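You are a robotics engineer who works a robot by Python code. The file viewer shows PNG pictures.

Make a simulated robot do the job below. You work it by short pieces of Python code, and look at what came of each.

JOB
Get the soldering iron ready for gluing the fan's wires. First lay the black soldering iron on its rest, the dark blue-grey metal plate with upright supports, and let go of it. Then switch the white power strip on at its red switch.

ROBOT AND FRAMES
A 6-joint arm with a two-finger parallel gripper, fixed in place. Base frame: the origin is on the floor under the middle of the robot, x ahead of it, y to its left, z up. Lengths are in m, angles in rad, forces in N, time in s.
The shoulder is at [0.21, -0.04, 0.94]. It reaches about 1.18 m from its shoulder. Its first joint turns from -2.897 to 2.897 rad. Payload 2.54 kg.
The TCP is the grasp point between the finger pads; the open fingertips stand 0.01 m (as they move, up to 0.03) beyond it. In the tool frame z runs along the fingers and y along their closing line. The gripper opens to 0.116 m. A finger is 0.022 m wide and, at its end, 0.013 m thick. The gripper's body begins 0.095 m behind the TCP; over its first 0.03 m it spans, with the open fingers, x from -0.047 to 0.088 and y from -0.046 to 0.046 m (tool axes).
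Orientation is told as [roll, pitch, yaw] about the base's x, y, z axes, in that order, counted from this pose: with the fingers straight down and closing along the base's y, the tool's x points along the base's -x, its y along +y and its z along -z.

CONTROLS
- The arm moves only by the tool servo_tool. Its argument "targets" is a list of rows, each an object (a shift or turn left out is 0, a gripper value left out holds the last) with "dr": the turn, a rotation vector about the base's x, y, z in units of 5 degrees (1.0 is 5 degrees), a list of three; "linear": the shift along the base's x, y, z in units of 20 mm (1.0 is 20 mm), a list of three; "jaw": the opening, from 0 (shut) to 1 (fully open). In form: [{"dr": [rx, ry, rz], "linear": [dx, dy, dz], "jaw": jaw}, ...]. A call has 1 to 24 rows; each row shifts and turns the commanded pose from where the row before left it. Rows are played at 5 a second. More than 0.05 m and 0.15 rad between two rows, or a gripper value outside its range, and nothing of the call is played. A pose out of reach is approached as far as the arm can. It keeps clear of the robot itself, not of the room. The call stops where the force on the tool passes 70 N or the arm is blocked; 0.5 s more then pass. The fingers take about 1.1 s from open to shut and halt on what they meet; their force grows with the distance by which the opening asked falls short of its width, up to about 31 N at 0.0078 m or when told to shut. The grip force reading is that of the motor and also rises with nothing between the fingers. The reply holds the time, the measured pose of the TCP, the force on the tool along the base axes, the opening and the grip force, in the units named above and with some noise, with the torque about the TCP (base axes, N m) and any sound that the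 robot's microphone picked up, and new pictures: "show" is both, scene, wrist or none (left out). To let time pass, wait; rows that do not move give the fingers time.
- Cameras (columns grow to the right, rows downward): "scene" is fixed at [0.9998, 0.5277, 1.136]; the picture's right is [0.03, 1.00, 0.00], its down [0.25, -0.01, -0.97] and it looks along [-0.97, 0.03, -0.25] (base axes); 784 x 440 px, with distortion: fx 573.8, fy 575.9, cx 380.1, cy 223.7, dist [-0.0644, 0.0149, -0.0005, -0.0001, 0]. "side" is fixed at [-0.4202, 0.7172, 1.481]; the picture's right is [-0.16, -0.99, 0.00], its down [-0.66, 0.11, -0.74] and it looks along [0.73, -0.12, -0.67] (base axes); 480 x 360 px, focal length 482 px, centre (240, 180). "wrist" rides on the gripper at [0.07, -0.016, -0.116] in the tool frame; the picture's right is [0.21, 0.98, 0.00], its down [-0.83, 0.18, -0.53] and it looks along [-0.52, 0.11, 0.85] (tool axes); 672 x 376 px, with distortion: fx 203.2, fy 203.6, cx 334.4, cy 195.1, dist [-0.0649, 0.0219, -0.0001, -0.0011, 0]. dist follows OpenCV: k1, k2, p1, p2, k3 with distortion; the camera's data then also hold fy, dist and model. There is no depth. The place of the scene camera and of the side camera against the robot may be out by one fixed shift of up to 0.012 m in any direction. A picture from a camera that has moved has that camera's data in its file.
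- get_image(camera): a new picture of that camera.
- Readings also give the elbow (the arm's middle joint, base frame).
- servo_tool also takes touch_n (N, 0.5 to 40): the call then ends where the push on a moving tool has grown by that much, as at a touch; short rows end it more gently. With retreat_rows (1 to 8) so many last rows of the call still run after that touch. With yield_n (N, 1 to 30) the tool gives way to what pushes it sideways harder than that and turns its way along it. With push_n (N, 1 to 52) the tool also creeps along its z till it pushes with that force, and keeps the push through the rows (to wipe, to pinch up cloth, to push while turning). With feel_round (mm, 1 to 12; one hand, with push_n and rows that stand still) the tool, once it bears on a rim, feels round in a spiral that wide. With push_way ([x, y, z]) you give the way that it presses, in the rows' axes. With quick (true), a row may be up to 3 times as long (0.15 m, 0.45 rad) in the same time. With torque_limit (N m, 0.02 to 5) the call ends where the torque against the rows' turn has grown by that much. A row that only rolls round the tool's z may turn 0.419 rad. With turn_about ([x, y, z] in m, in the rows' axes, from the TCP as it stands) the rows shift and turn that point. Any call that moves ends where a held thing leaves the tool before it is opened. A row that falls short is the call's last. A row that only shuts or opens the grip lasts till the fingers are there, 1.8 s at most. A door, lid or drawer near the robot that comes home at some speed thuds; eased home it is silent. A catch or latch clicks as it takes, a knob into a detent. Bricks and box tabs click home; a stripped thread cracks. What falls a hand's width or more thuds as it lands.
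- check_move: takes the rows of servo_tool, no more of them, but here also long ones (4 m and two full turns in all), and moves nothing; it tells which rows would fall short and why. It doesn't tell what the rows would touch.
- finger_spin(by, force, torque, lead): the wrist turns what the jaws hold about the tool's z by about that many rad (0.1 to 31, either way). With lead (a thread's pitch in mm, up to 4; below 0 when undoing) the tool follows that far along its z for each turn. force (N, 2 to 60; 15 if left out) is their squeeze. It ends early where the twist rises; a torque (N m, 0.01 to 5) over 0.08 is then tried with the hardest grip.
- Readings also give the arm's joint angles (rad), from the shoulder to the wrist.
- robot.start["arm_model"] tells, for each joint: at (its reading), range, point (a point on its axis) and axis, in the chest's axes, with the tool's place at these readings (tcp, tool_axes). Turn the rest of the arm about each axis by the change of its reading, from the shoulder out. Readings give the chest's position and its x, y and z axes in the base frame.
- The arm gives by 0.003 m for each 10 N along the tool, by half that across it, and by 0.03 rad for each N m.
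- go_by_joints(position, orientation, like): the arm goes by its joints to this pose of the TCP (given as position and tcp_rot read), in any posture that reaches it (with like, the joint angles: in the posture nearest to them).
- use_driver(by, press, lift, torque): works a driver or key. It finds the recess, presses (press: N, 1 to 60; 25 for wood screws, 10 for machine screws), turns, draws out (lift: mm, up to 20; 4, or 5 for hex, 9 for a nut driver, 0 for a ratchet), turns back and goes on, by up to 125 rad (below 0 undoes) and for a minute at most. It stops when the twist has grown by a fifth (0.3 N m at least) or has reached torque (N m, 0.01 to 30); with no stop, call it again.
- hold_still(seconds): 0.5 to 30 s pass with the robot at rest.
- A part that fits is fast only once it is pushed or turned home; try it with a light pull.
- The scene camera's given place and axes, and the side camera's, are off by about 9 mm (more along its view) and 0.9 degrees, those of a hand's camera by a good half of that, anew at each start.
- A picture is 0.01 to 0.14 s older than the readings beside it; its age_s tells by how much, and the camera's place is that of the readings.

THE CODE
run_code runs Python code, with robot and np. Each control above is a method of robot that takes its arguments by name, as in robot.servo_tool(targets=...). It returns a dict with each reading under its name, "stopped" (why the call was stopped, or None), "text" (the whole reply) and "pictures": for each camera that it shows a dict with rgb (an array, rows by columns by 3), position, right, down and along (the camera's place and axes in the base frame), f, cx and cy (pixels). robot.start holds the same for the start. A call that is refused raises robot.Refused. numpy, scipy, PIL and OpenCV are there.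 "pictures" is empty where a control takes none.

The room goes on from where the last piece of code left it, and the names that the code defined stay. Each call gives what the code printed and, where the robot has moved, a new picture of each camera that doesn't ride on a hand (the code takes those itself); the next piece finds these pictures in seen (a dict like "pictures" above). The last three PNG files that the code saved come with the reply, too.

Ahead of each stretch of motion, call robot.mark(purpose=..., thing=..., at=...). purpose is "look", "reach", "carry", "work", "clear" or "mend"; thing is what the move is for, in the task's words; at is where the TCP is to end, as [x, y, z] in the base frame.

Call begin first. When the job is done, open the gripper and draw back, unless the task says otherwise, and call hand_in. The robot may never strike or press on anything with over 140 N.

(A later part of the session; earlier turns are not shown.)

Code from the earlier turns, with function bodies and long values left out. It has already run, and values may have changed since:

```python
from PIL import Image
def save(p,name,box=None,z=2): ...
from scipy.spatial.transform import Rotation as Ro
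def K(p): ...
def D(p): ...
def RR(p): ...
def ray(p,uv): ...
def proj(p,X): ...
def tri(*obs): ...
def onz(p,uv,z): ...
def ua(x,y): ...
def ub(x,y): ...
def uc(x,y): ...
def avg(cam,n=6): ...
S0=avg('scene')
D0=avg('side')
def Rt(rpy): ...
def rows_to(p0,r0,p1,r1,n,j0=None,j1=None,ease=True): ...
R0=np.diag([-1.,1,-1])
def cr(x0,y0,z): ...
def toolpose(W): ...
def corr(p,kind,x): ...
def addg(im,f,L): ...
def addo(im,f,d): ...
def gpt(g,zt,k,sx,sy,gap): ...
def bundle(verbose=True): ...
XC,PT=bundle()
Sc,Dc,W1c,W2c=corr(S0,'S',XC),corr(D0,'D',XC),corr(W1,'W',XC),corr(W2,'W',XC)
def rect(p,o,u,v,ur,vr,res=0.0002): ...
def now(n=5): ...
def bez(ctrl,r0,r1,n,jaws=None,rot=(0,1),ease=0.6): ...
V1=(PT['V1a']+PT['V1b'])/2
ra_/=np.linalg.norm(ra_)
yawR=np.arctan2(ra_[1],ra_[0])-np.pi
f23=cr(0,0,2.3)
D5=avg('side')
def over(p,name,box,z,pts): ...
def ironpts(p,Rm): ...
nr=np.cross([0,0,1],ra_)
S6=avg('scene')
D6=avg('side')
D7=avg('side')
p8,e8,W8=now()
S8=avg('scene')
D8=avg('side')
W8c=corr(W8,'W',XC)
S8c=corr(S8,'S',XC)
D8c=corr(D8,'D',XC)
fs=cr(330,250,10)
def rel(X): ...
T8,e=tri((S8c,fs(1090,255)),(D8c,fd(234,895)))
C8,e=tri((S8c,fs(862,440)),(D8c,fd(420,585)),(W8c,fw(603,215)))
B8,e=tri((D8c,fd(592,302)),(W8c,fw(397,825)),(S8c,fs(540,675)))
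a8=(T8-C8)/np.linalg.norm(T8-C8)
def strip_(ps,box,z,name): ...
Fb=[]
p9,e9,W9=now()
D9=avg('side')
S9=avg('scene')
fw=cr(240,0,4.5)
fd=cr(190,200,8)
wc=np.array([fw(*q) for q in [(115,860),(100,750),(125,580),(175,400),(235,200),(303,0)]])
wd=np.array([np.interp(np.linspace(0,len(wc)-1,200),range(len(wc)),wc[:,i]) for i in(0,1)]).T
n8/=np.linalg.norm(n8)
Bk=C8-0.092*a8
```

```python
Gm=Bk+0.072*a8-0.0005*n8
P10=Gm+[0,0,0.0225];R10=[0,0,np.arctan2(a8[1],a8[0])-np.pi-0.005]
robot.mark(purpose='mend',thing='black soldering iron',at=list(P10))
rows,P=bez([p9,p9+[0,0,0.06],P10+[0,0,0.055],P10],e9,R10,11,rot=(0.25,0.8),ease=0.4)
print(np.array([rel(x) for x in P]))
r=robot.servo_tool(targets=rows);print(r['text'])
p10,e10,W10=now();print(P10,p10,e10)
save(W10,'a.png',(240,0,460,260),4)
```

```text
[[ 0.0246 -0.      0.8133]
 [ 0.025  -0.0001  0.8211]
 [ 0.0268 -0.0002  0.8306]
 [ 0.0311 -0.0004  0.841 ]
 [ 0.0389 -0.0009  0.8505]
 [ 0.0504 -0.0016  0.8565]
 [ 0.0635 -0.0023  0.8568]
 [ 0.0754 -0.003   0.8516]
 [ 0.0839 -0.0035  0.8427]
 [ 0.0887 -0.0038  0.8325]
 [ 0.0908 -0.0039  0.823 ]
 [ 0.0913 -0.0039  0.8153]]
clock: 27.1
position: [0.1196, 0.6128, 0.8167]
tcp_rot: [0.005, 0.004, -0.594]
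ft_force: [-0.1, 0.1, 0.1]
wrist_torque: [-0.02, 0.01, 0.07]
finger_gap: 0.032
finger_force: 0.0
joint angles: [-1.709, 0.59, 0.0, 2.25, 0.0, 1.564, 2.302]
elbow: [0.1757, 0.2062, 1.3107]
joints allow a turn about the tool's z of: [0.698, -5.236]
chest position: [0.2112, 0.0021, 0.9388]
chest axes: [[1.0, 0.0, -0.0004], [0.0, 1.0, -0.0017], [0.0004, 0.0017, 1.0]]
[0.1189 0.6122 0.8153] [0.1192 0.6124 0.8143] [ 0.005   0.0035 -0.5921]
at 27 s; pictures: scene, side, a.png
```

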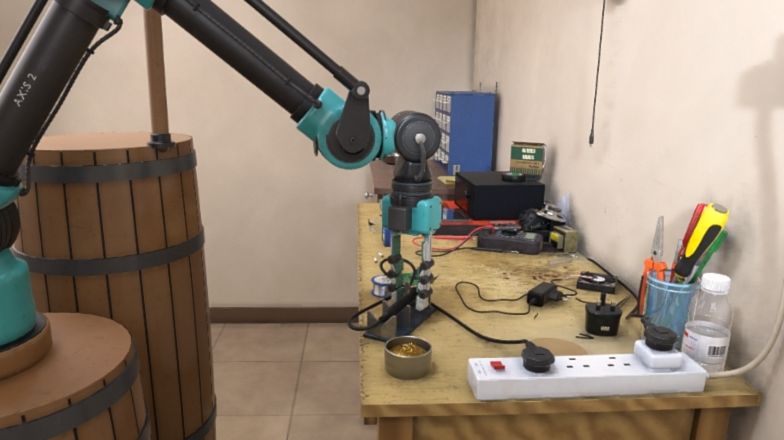

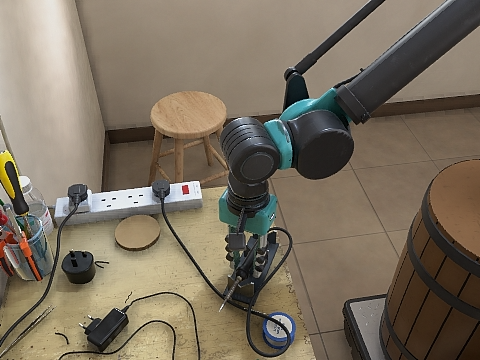

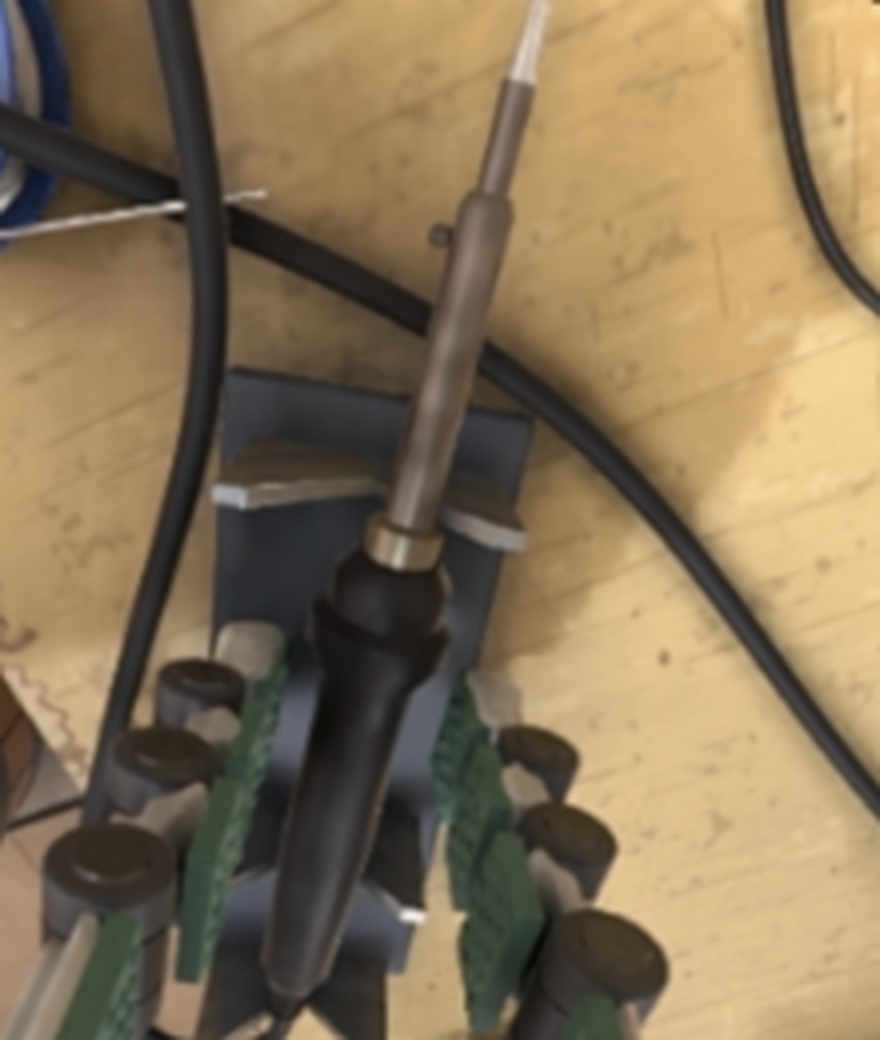

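```python
Rm10=Rt(e10).as_matrix()@R0
hold=Rm10.T@(Gm-p10);hold[1]=0
at=Rm10.T@a8;at[1]=0.003;at/=np.linalg.norm(at);print(hold,at)
tilt=np.arcsin(-at[2])
R11=(Ro.from_rotvec(nr*tilt)*Rt([0,0,yawR+0.002])).as_euler('xyz');R11m=Rt(R11).as_matrix()@R0
def absr(a,l,z): X=V1+a*ra_+l*nr;X[2]=z;return X
P11=absr(0.0665,-0.0003,0.796)-R11m@hold
robot.mark(purpose='mend',thing='black soldering iron',at=list(P11-[0,0,0.007]))
r=robot.servo_tool(targets=[{'jaw':0.0}]);print(r['text'])
if 0.012<r['finger_gap']<0.02:
    rows,P=bez([p10,p10+[0,0,0.008],P11+0.018*ra_+[0,0,0.003],P11],e10,R11,8,rot=(0.05,0.5),ease=0.7)
    print(np.array([rel(x) for x in P]))
    r=robot.servo_tool(targets=rows);print(r['text'])
    r=robot.hold_still(seconds=3.0);print(r['text'])
    F=np.array(r['mean force']);print('along',F@ra_,'lat',F@nr)
p11,e11,W11=now();S11=avg('scene');D11=avg('side');print(P11,p11,R11,e11)
save(W11,'a.png',(200,0,480,260),4)
save(S11,'b.png',(330,240,470,360),8)
save(D11,'c.png',(190,200,320,360),6)
```

```text
[0.0001 0.     0.0215] [ 0.9981  0.003  -0.0609]
clock: 28.1
position: [0.1186, 0.6114, 0.8153]
tcp_rot: [0.001, 0.008, -0.593]
ft_force: [-1.1, -0.7, 0.7]
mean force: [-0.33, -0.1, 0.05]
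wrist_torque: [0.01, 0.04, -0.08]
finger_gap: 0.0173
finger_force: 30.5
joint angles: [-1.71, 0.592, 0.0, 2.25, 0.002, 1.564, 2.306]
elbow: [0.1743, 0.2027, 1.3106]
joints allow a turn about the tool's z of: [0.698, -5.236]
chest position: [0.2112, 0.002, 0.9388]
chest axes: [[1.0, 0.0, -0.0003], [0.0, 1.0, -0.0016], [0.0003, 0.0016, 1.0]]
[[ 0.0911 -0.0043  0.8143]
 [ 0.0909 -0.0042  0.8162]
 [ 0.0896 -0.0035  0.8189]
 [ 0.0859 -0.0022  0.82  ]
 [ 0.0814 -0.0013  0.8197]
 [ 0.0768 -0.0007  0.819 ]
 [ 0.0727 -0.0004  0.8183]
 [ 0.0696 -0.0003  0.8178]
 [ 0.0677 -0.0003  0.8175]]
clock: 30.0
position: [0.1382, 0.5958, 0.8195]
tcp_rot: [-0.002, -0.061, -0.522]
ft_force: [-0.4, 0.3, -1.3]
wrist_torque: [0.0, 0.02, -0.01]
finger_gap: 0.0173
finger_force: 30.6
joint angles: [-1.703, 0.572, 0.0, 2.25, -0.047, 1.607, 2.225]
elbow: [0.1783, 0.2016, 1.3154]
joints allow a turn about the tool's z of: [0.698, -5.236]
chest position: [0.2112, 0.002, 0.9388]
chest axes: [[1.0, 0.0, -0.0004], [0.0, 1.0, -0.0016], [0.0004, 0.0016, 1.0]]
clock: 33.0
position: [0.1384, 0.5956, 0.819]
tcp_rot: [-0.002, -0.061, -0.522]
ft_force: [-0.5, 0.0, -1.4]
mean force: [-0.44, 0.28, -0.59]
wrist_torque: [0.04, 0.04, -0.03]
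finger_gap: 0.0173
finger_force: 31.2
joint angles: [-1.703, 0.572, 0.0, 2.251, -0.049, 1.607, 2.225]
elbow: [0.1783, 0.2016, 1.3154]
chest position: [0.2112, 0.0021, 0.9388]
chest axes: [[1.0, 0.0, -0.0004], [0.0, 1.0, -0.0017], [0.0004, 0.0017, 1.0]]
along 0.5211026188301703 lat -0.021261717906565038
[0.1374 0.5972 0.8175] [0.1373 0.597  0.8205] [-0.0001 -0.0609 -0.5239] [-0.0019 -0.0625 -0.5215]
at 33 s; pictures: scene, side, a.png, b.png, c.png
```

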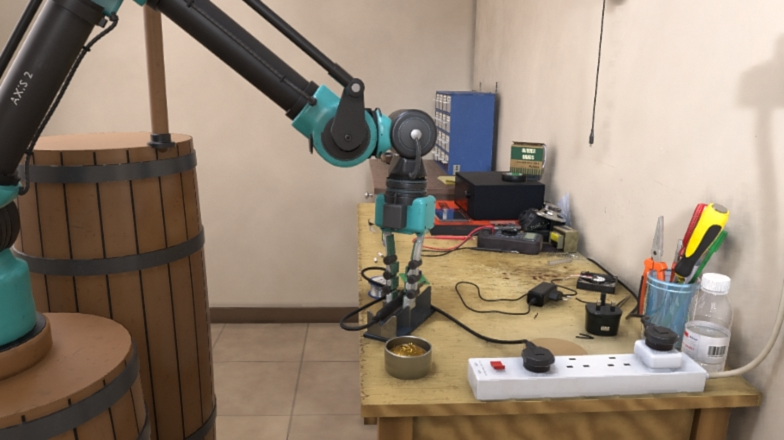

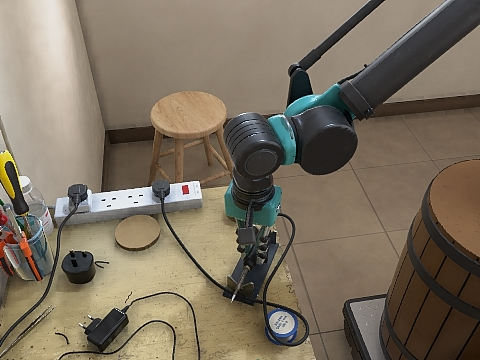

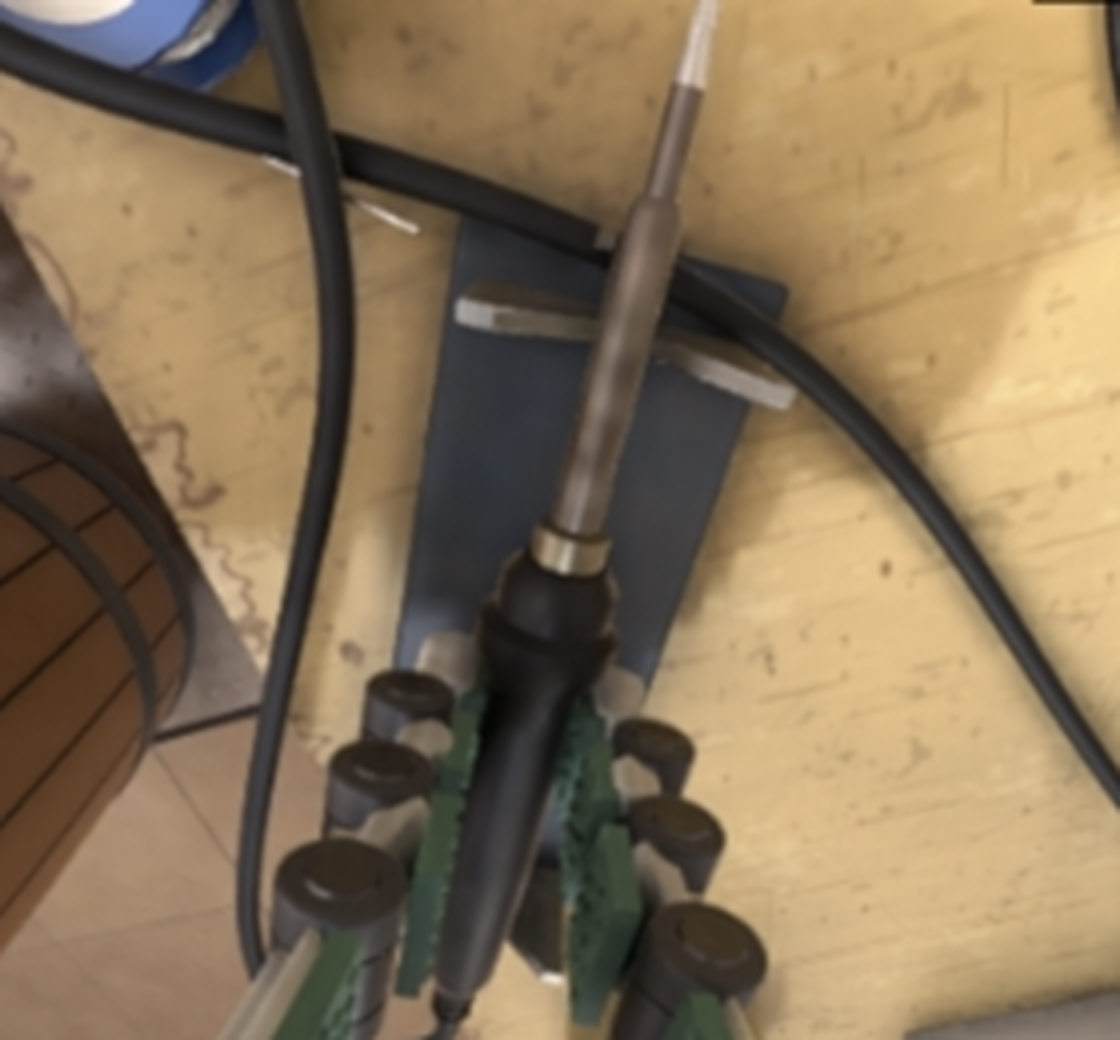

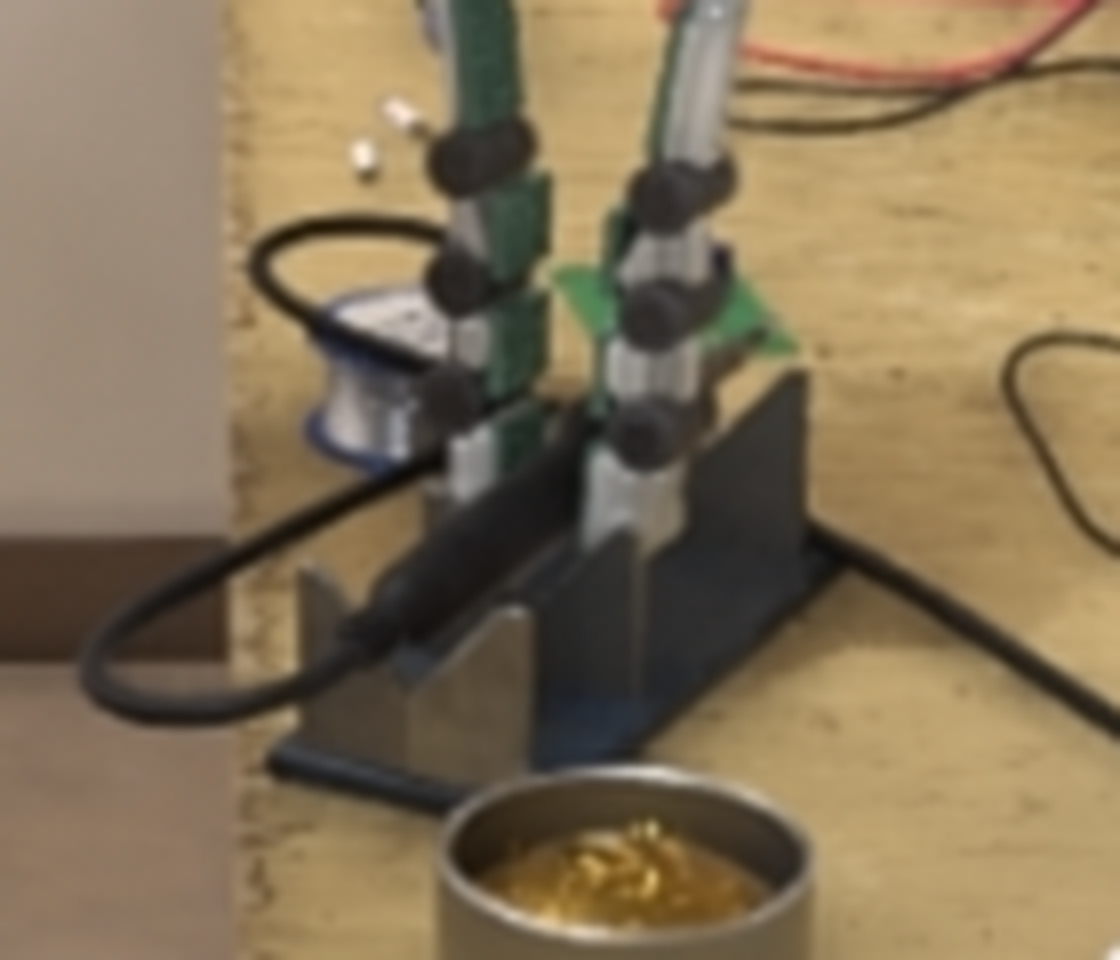

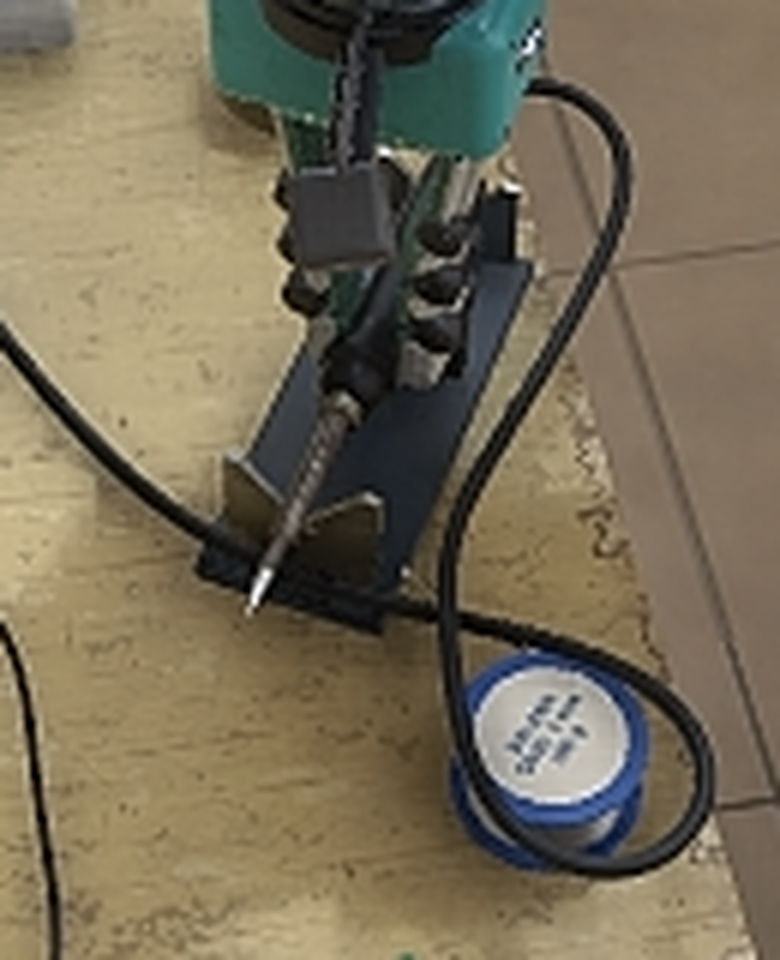

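```python
strip_([D0,D11],(235,285,320,360),9,'a.png')
strip_([S0,S11],(350,255,420,315),11,'b.png')
save(W11,'c.png',None,2.3)
```

```text
at 33 s; pictures: a.png, b.png, c.png
```

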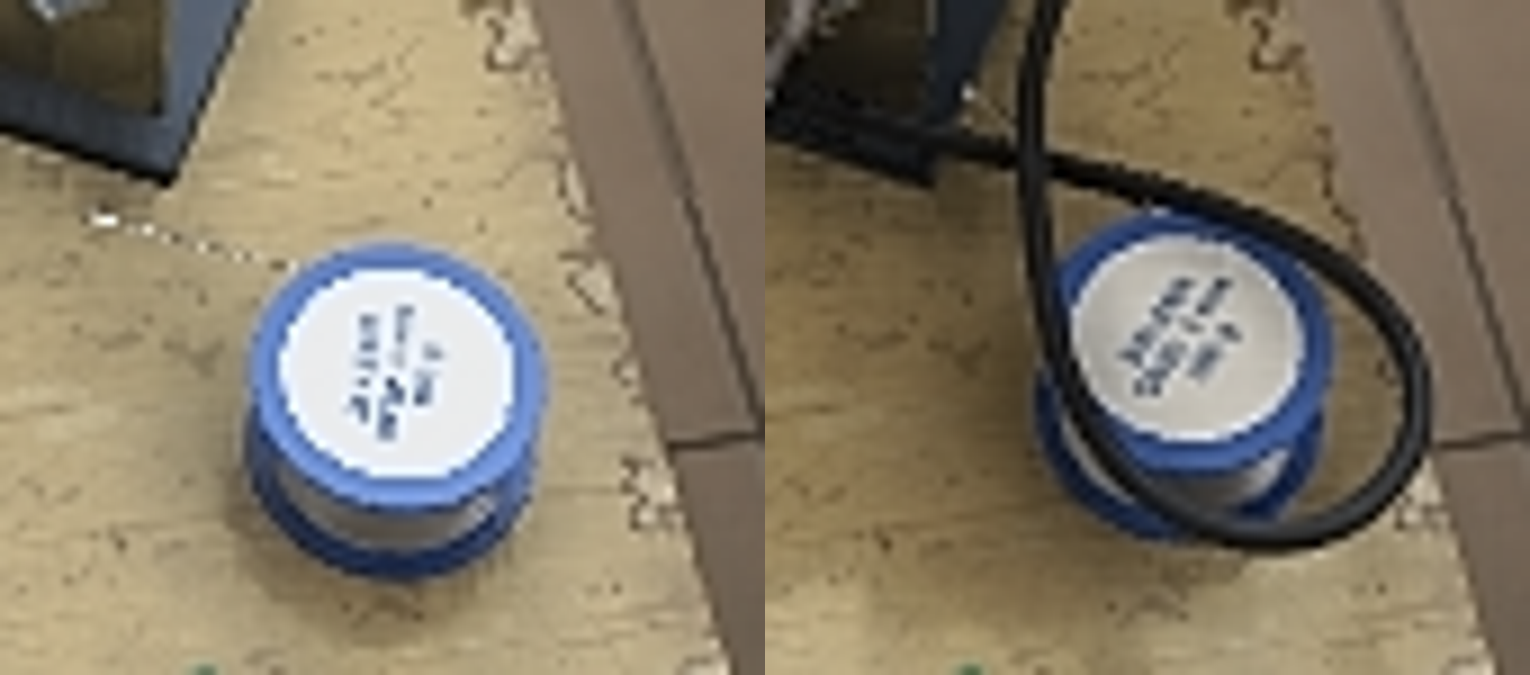

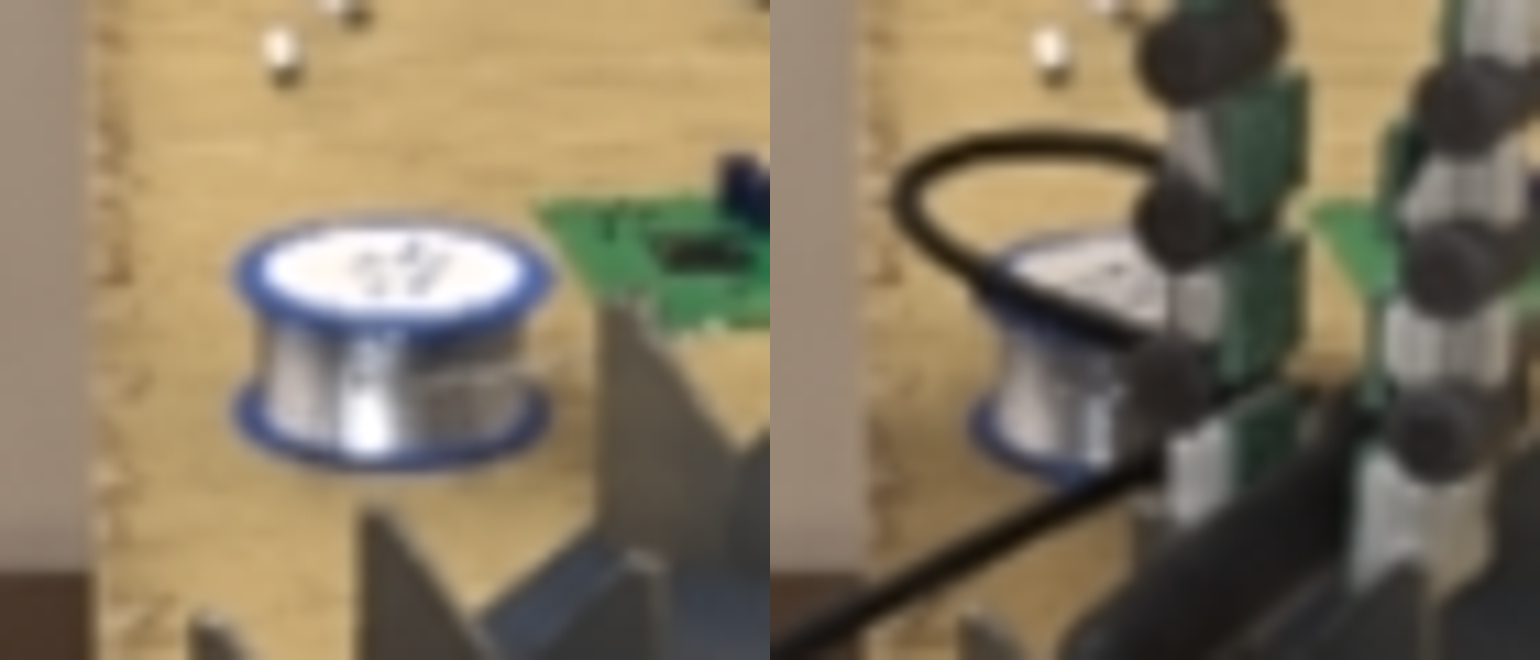

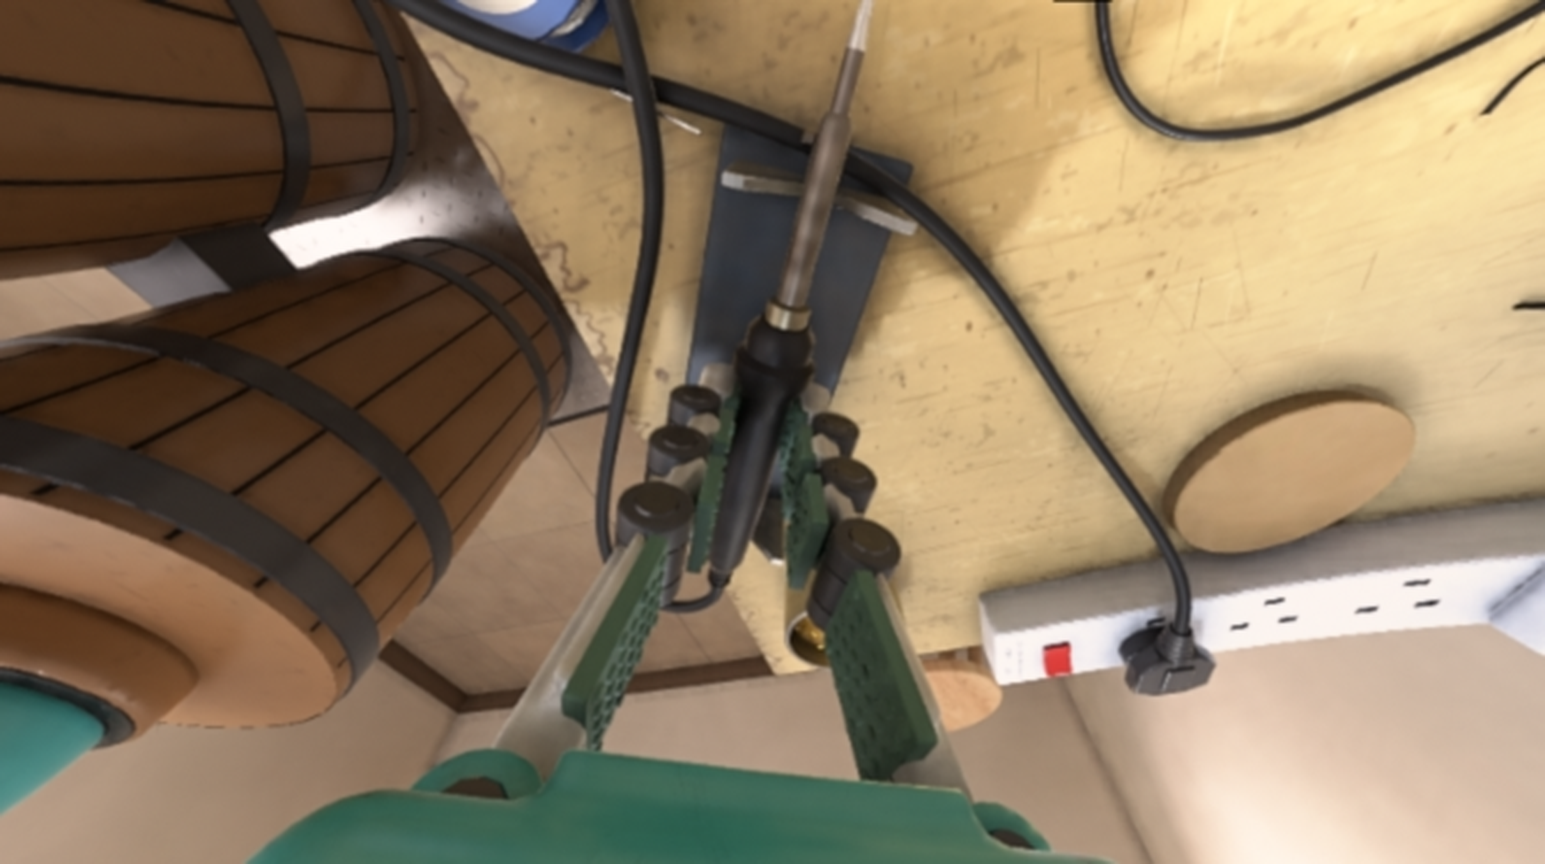

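```python
W11c=corr(W11,'W',XC);S11c=corr(S11,'S',XC);D11c=corr(D11,'D',XC);W10c=corr(W10,'W',XC)
fd=cr(235,285,9);fs=cr(350,255,11)
c0,e=tri((Dc,fd(397,374)),(Sc,fs(393,271)));print('spool top0',c0,e)
c1=onz(D11c,fd(1186-765,338),c0[2]);print('now',c1)
t0,e=tri((Dc,fd(93,216)),(W10c,cr(240,0,4)(267,193)));print('tail0',t0,e)
t1,e=tri((D11c,fd(966-765,91)),(W11c,cr(200,0,4)(417,230)));print('tail1',t1,e)
ang=lambda v:np.degrees(np.arctan2(v[1],v[0]))
print(ang(t0-c0),ang(t1-c1),np.linalg.norm((t0-c0)[:2]),np.linalg.norm((t1-c1)[:2]))
def curve(p,pts,n=200):
    pts=np.array(pts);return np.array([np.interp(np.linspace(0,len(pts)-1,n),range(len(pts)),pts[:,i]) for i in(0,1)]).T
def match(pa,uvs,pb,cur):
    out=[]
    for uv in uvs:
        b=min((tri((pa,uv),(pb,tuple(w))) for w in cur),key=lambda t:t[1][0]);out.append(b[0]);print(b[0],rel(b[0]),round(b[1][0],4),'to spool',round(np.linalg.norm((b[0]-c1)[:2]),4))
    return out
print('outgoing');match(D11c,[fd(x-765,y) for x,y in[(800,107),(900,132),(1000,158),(1100,176),(1200,208),(1300,258)]],W11c,curve(W11c,[f23(*q) for q in[(900,195),(800,140),(700,103),(600,72),(500,43),(400,0)]]))
print('loop');match(D11c,[fd(x-765,y) for x,y in[(1300,258),(1380,318),(1415,400),(1390,490),(1300,538),(1200,523)]],S11c,curve(S11c,[fs(x-770,y) for x,y in[(1100,330),(1000,290),(930,245),(903,200),(930,163),(1000,146),(1080,145),(1160,160)]]))
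print('return');match(D11c,[fd(x-765,y) for x,y in[(1048,0),(1032,100),(1036,200),(1045,300),(1070,385)]],W11c,curve(W11c,[f23(*q) for q in[(628,360),(645,280),(654,190),(646,100),(620,0)]]))
```

```text
spool top0 [-0.0061  0.5807  0.7813] [np.float64(0.00021255623364658692), np.float64(0.00021255623364657892)]
now [0.0003 0.5744 0.7813]
tail0 [0.0358 0.6301 0.7816] [np.float64(0.0006552861974943811), np.float64(0.0006552861974944094)]
tail1 [0.0587 0.6045 0.7832] [np.float64(0.0003472411389045521), np.float64(0.0003472411389044294)]
49.66478735414722 27.315692305841363 0.06480971829296034 0.06563908934115271
outgoing
[0.0731 0.6344 0.7647] [ 0.142  -0.0001  0.7647] 0.0001 to spool 0.0943
[0.0598 0.6169 0.771 ] [0.1447 0.0217 0.771 ] 0.0001 to spool 0.073
[0.0477 0.5994 0.7758] [0.1464 0.0429 0.7758] 0.0001 to spool 0.0535
[0.0367 0.5825 0.7816] [0.1474 0.063  0.7816] 0.0001 to spool 0.0373
[0.0264 0.5656 0.782 ] [0.1478 0.0828 0.782 ] 0.0 to spool 0.0275
[0.0141 0.5492 0.7798] [0.1502 0.1032 0.7798] 0.0 to spool 0.0288
loop
[-0.0013  0.555   0.805 ] [0.1665 0.1058 0.805 ] 0.0 to spool 0.0195
[-0.0061  0.5401  0.7889] [0.1632 0.1212 0.7889] 0.0 to spool 0.035
[-0.0235  0.5383  0.7891] [0.1772 0.1315 0.7891] 0.0 to spool 0.0433
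[-0.0404  0.5477  0.7901] [0.1966 0.1319 0.7901] 0.0 to spool 0.0488
[-0.0465  0.5655  0.7899] [0.2109 0.1195 0.7899] 0.0001 to spool 0.0477
[-0.0404  0.5821  0.7892] [0.2139 0.1021 0.7892] 0.0001 to spool 0.0415
return
[0.0733 0.5851 0.788 ] [0.1171 0.0424 0.788 ] 0.0 to spool 0.0737
[0.0543 0.5921 0.7835] [0.137  0.0458 0.7835] 0.0 to spool 0.0568
[0.0347 0.5954 0.7799] [0.1556 0.0529 0.7799] 0.0 to spool 0.0402
[0.0237 0.5942 0.7632] [0.1646 0.0594 0.7632] 0.0012 to spool 0.0306
[0.0184 0.5896 0.7406] [0.1668 0.066  0.7406] 0.0011 to spool 0.0236
at 33 s; pictures: none, as the robot has not moved
```

```python
robot.mark(purpose='mend',thing='black soldering iron',at=list(absr(0.0915,0,0.811)))
def steps(d,n):
    t=np.linspace(0,1,n+1);u=0.6*t*t*(3-2*t)+0.4*t
    return [{'linear':list(d*(u[i+1]-u[i])/0.02)} for i in range(n)]
r=robot.servo_tool(targets=steps(0.012*ra_+np.array([0,0,-0.003]),4))
r=robot.hold_still(seconds=2.5);print(r['text'])
F=np.array(r['mean force']);print('along',F@ra_,'lat',F@nr)
p12,e12,W12=now();S12=avg('scene');D12=avg('side');print(rel(p12+Rt(e12).as_matrix()@R0@hold))
save(W12,'a.png',(160,0,480,260),4)
strip_([D0,D11,D12],(210,270,320,360),5,'b.png')
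```

```text
clock: 36.6
position: [0.1288, 0.6018, 0.8173]
tcp_rot: [-0.001, -0.061, -0.522]
ft_force: [0.8, 0.9, -0.9]
mean force: [-0.13, 0.12, -0.89]
wrist_torque: [0.01, -0.01, -0.02]
finger_gap: 0.0173
finger_force: 31.1
joint angles: [-1.717, 0.59, 0.0, 2.246, -0.047, 1.609, 2.239]
elbow: [0.171, 0.2063, 1.3094]
chest position: [0.2112, 0.0021, 0.9388]
chest axes: [[1.0, 0.0, -0.0004], [0.0, 1.0, -0.0017], [0.0004, 0.0017, 1.0]]
along 0.17267435888276395 lat -0.038517084318863574
[0.0792 0.0008 0.7948]
at 37 s; pictures: scene, side, a.png, b.png
```

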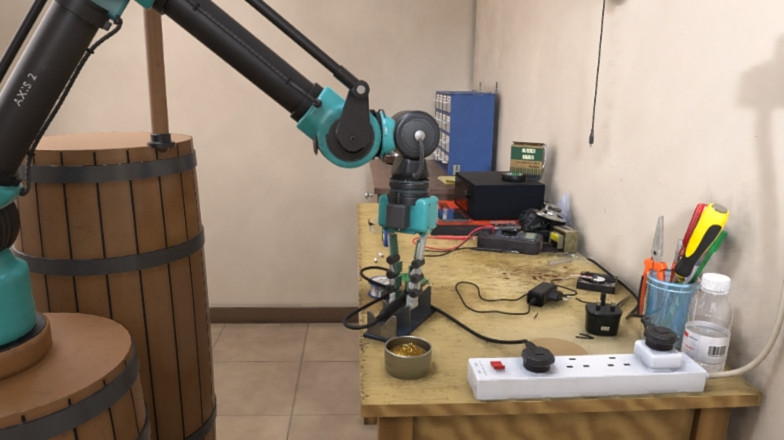

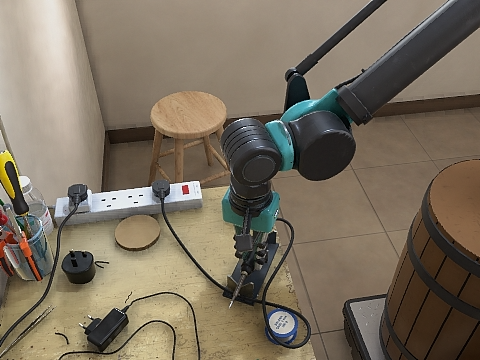

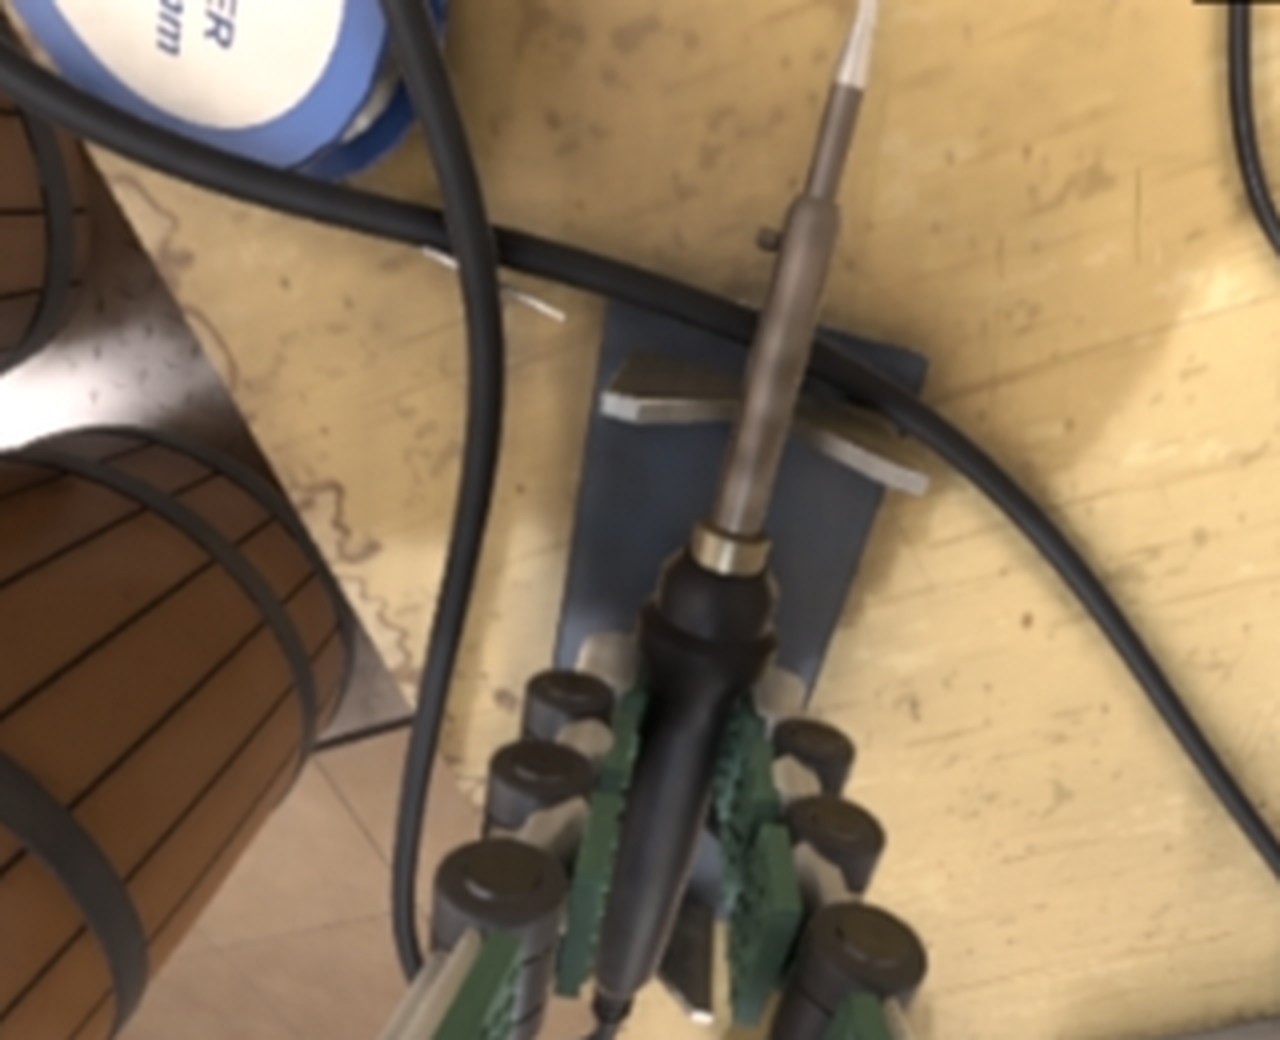

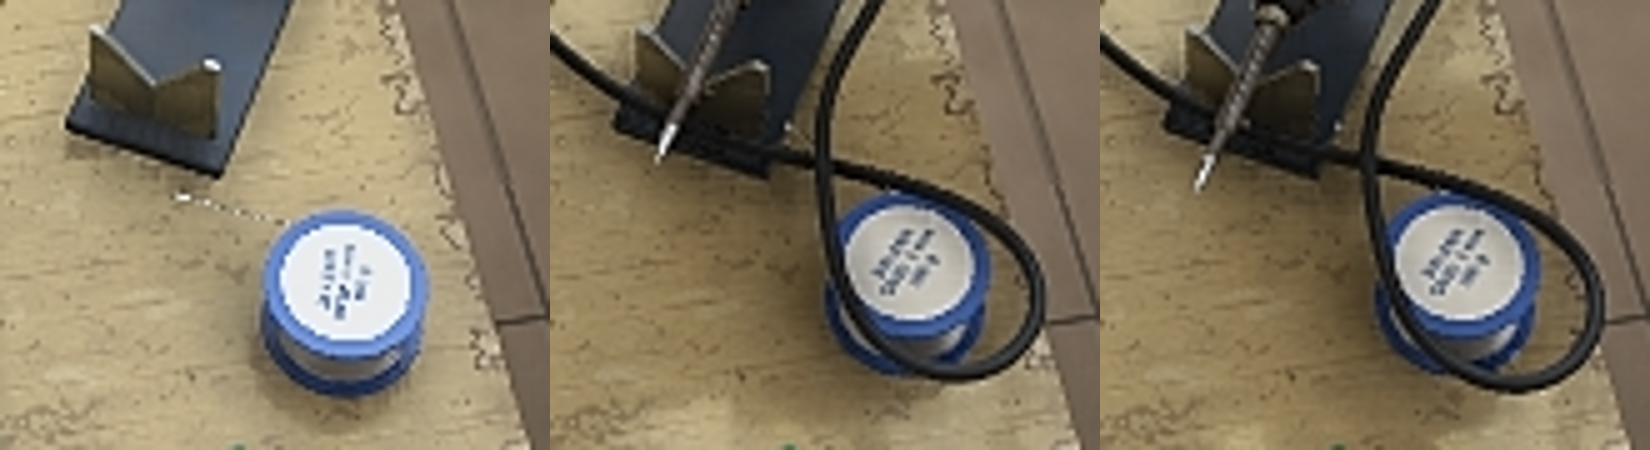

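```python
robot.mark(purpose='mend',thing='black soldering iron',at=list(absr(0.082,0,0.811)))
sh=0.002*ra_-0.0006*nr
rows=[{'linear':list((np.array([0,0,-0.001])+(sh/3 if i<3 else 0))/0.02)} for i in range(10)]
r=robot.servo_tool(targets=rows,touch_n=2.0);print(r['text'])
r=robot.hold_still(seconds=1.0);print(r['text'])
F=np.array(r['mean force']);print('along',F@ra_,'lat',F@nr)
p13,e13,W13=now();S13=avg('scene');D13=avg('side');print(rel(p13+Rt(e13).as_matrix()@R0@hold))
save(W13,'a.png',(160,0,480,260),4)
save(S13,'b.png',(330,240,470,360),8)
save(D13,'c.png',(190,200,320,360),6)
```

```text
clock: 38.4
position: [0.1259, 0.6056, 0.8129]
tcp_rot: [-0.003, -0.062, -0.523]
ft_force: [-1.3, -0.9, 0.8]
wrist_torque: [-0.01, 0.01, -0.04]
finger_gap: 0.0173
finger_force: 31.2
joint angles: [-1.719, 0.602, 0.0, 2.251, -0.047, 1.611, 2.241]
elbow: [0.1713, 0.2091, 1.3066]
joints allow a turn about the tool's z of: [0.698, -5.236]
chest position: [0.2112, 0.002, 0.9388]
chest axes: [[1.0, 0.0, -0.0003], [0.0, 1.0, -0.0016], [0.0003, 0.0016, 1.0]]
stopped in row 6: the force on the tool changed by as much as was asked; the commanded pose now lies on the row's line, as far along as the tool got
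clock: 39.4
position: [0.1259, 0.6056, 0.8129]
tcp_rot: [-0.003, -0.062, -0.523]
ft_force: [-0.4, 0.0, 0.3]
mean force: [-0.4, -1.12, 0.33]
wrist_torque: [0.0, -0.01, -0.05]
finger_gap: 0.0173
finger_force: 30.8
joint angles: [-1.719, 0.602, 0.0, 2.251, -0.047, 1.611, 2.241]
elbow: [0.1713, 0.2091, 1.3066]
chest position: [0.2112, 0.002, 0.9388]
chest axes: [[1.0, 0.0, -0.0003], [0.0, 1.0, -0.0016], [0.0003, 0.0016, 1.0]]
along -0.21634056382772396 lat 1.169442927398641
[ 0.0807 -0.0008  0.7913]
at 39 s; pictures: scene, side, a.png, b.png, c.png
```

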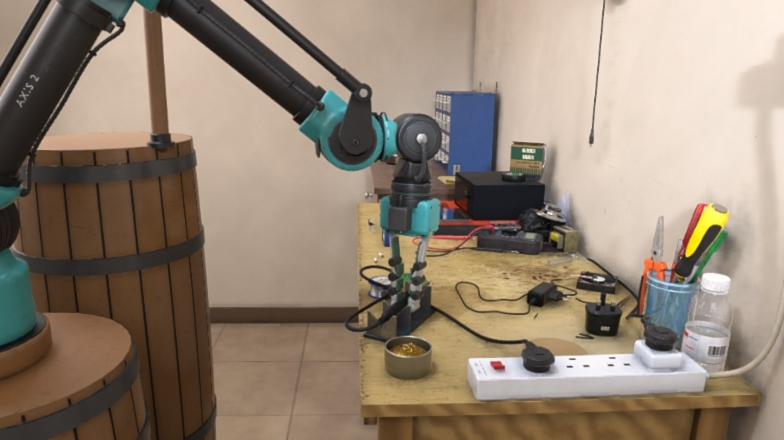

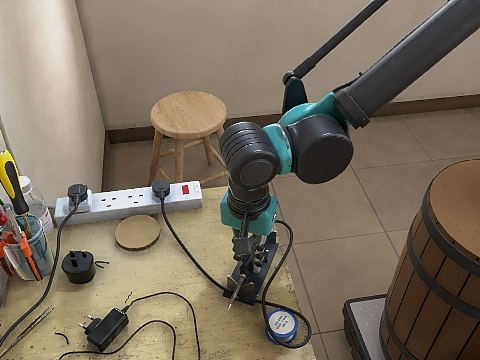

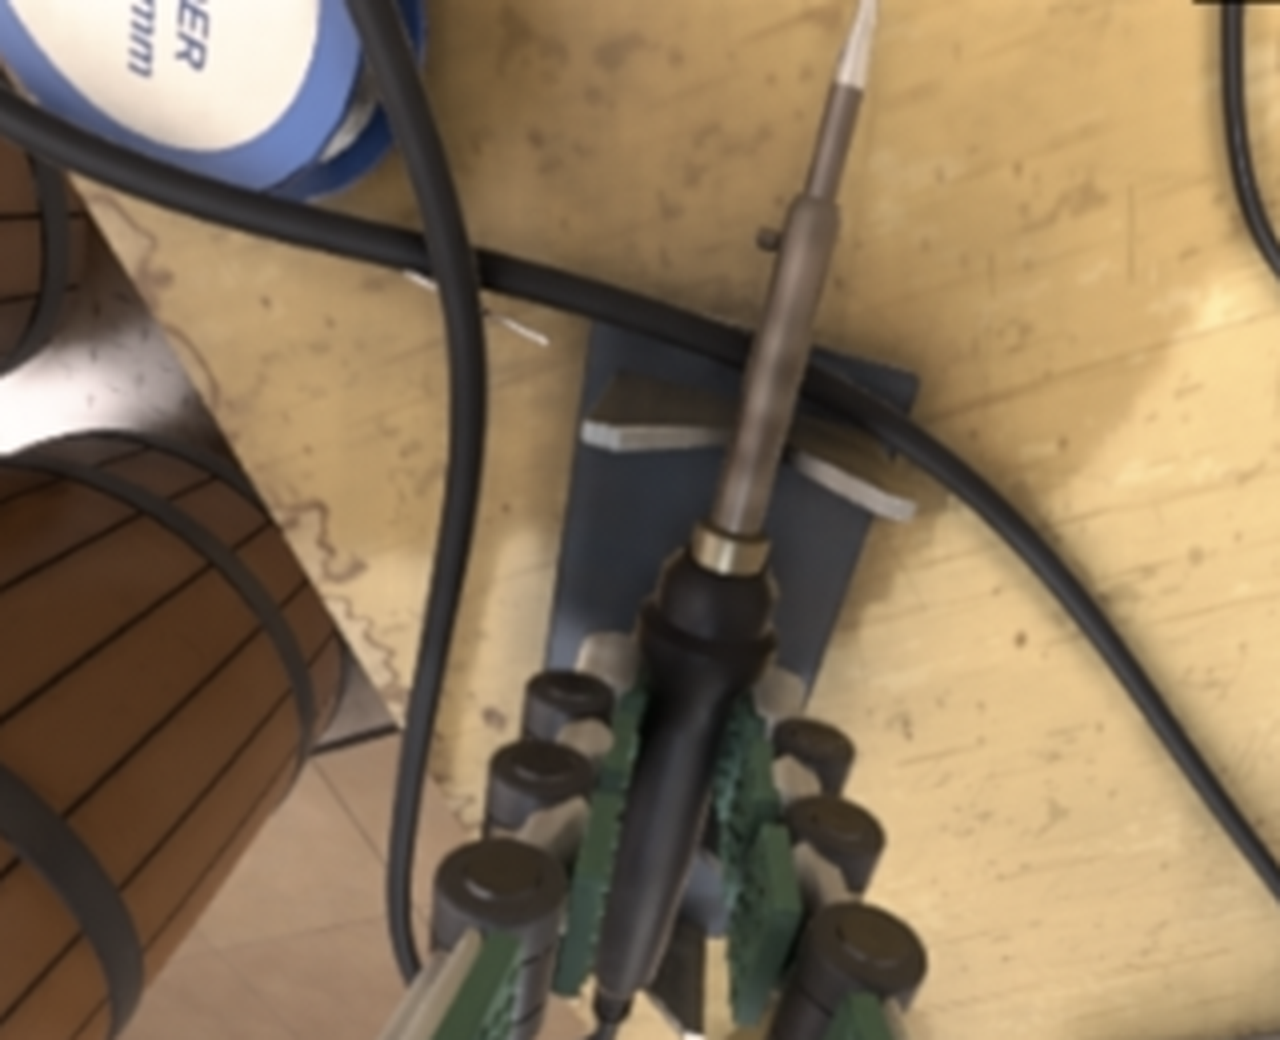

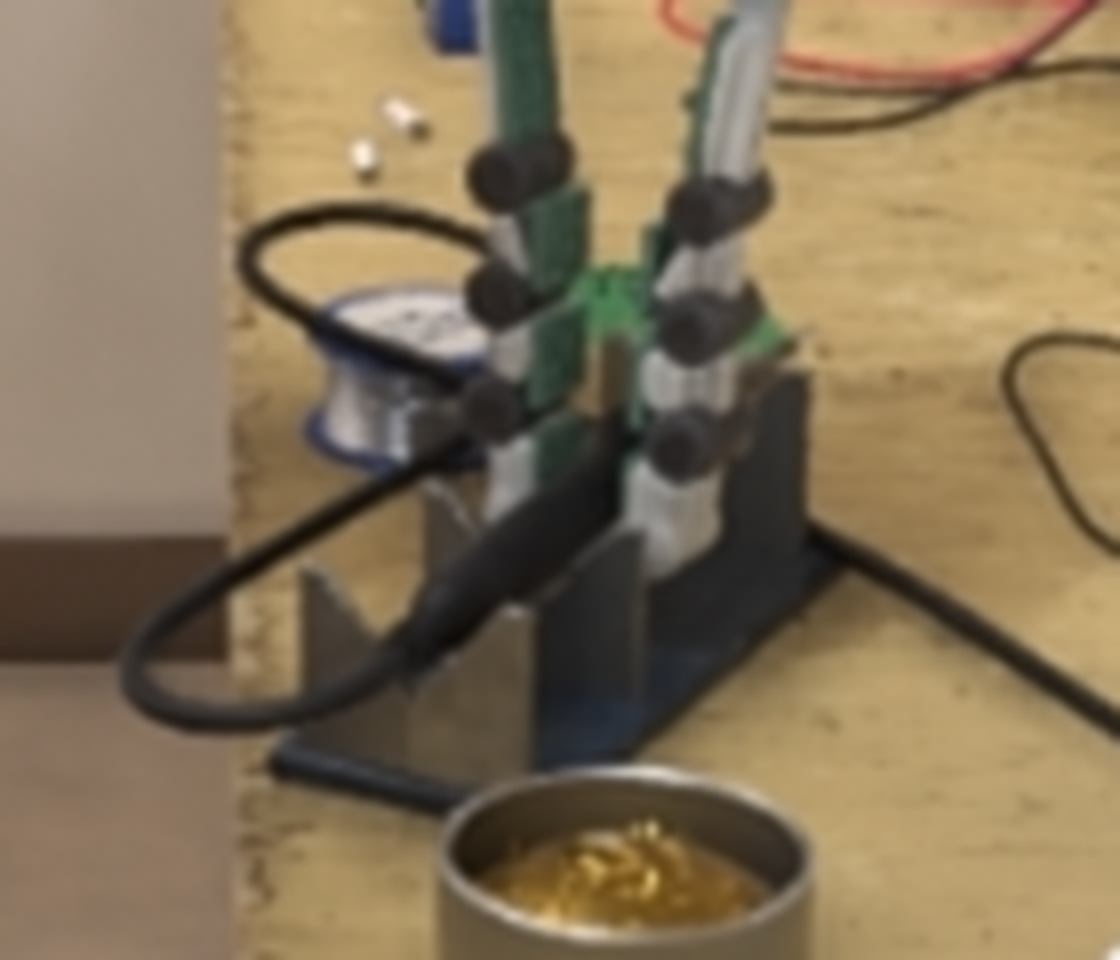

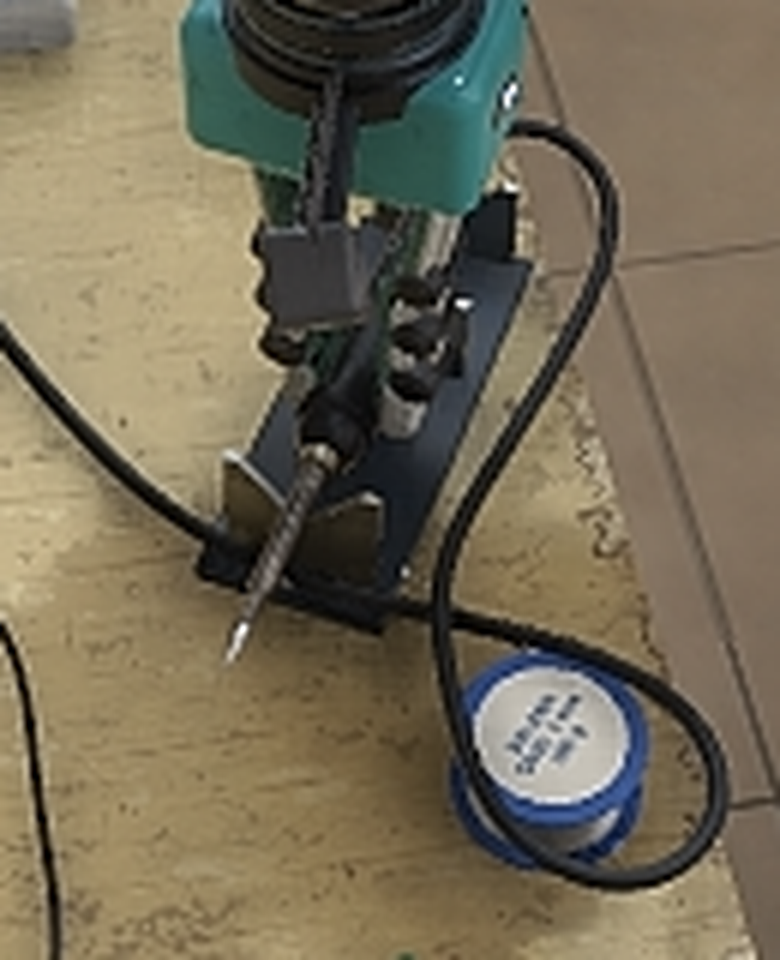

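```python
robot.mark(purpose='clear',thing='black soldering iron',at=list(absr(0.082,0,0.812)))
d=0.0007*nr+np.array([0,0,-0.0009])
r=robot.servo_tool(targets=[{'linear':list(d/0.02)},{'jaw':0.18},{'jaw':0.22},{'jaw':0.27}]);print(r['text'])
r=robot.hold_still(seconds=1.0)
p14,e14,W14=now();S14=avg('scene');D14=avg('side')
save(W14,'a.png',(160,0,480,260),4)
save(S14,'b.png',(330,240,470,360),8)
save(D14,'c.png',(190,200,320,360),6)
```

```text
clock: 41.1
position: [0.1253, 0.604, 0.8114]
tcp_rot: [0.0, -0.062, -0.523]
ft_force: [0.4, 0.3, 0.7]
mean force: [-0.11, 0.08, 0.23]
wrist_torque: [-0.03, 0.0, 0.02]
finger_gap: 0.0306
finger_force: 0.0
joint angles: [-1.721, 0.6, 0.0, 2.255, -0.047, 1.606, 2.244]
elbow: [0.1702, 0.2105, 1.3078]
joints allow a turn about the tool's z of: [0.698, -5.236]
chest position: [0.2112, 0.002, 0.9388]
chest axes: [[1.0, 0.0, -0.0004], [0.0, 1.0, -0.0016], [0.0004, 0.0016, 1.0]]
at 42 s; pictures: scene, side, a.png, b.png, c.png
```

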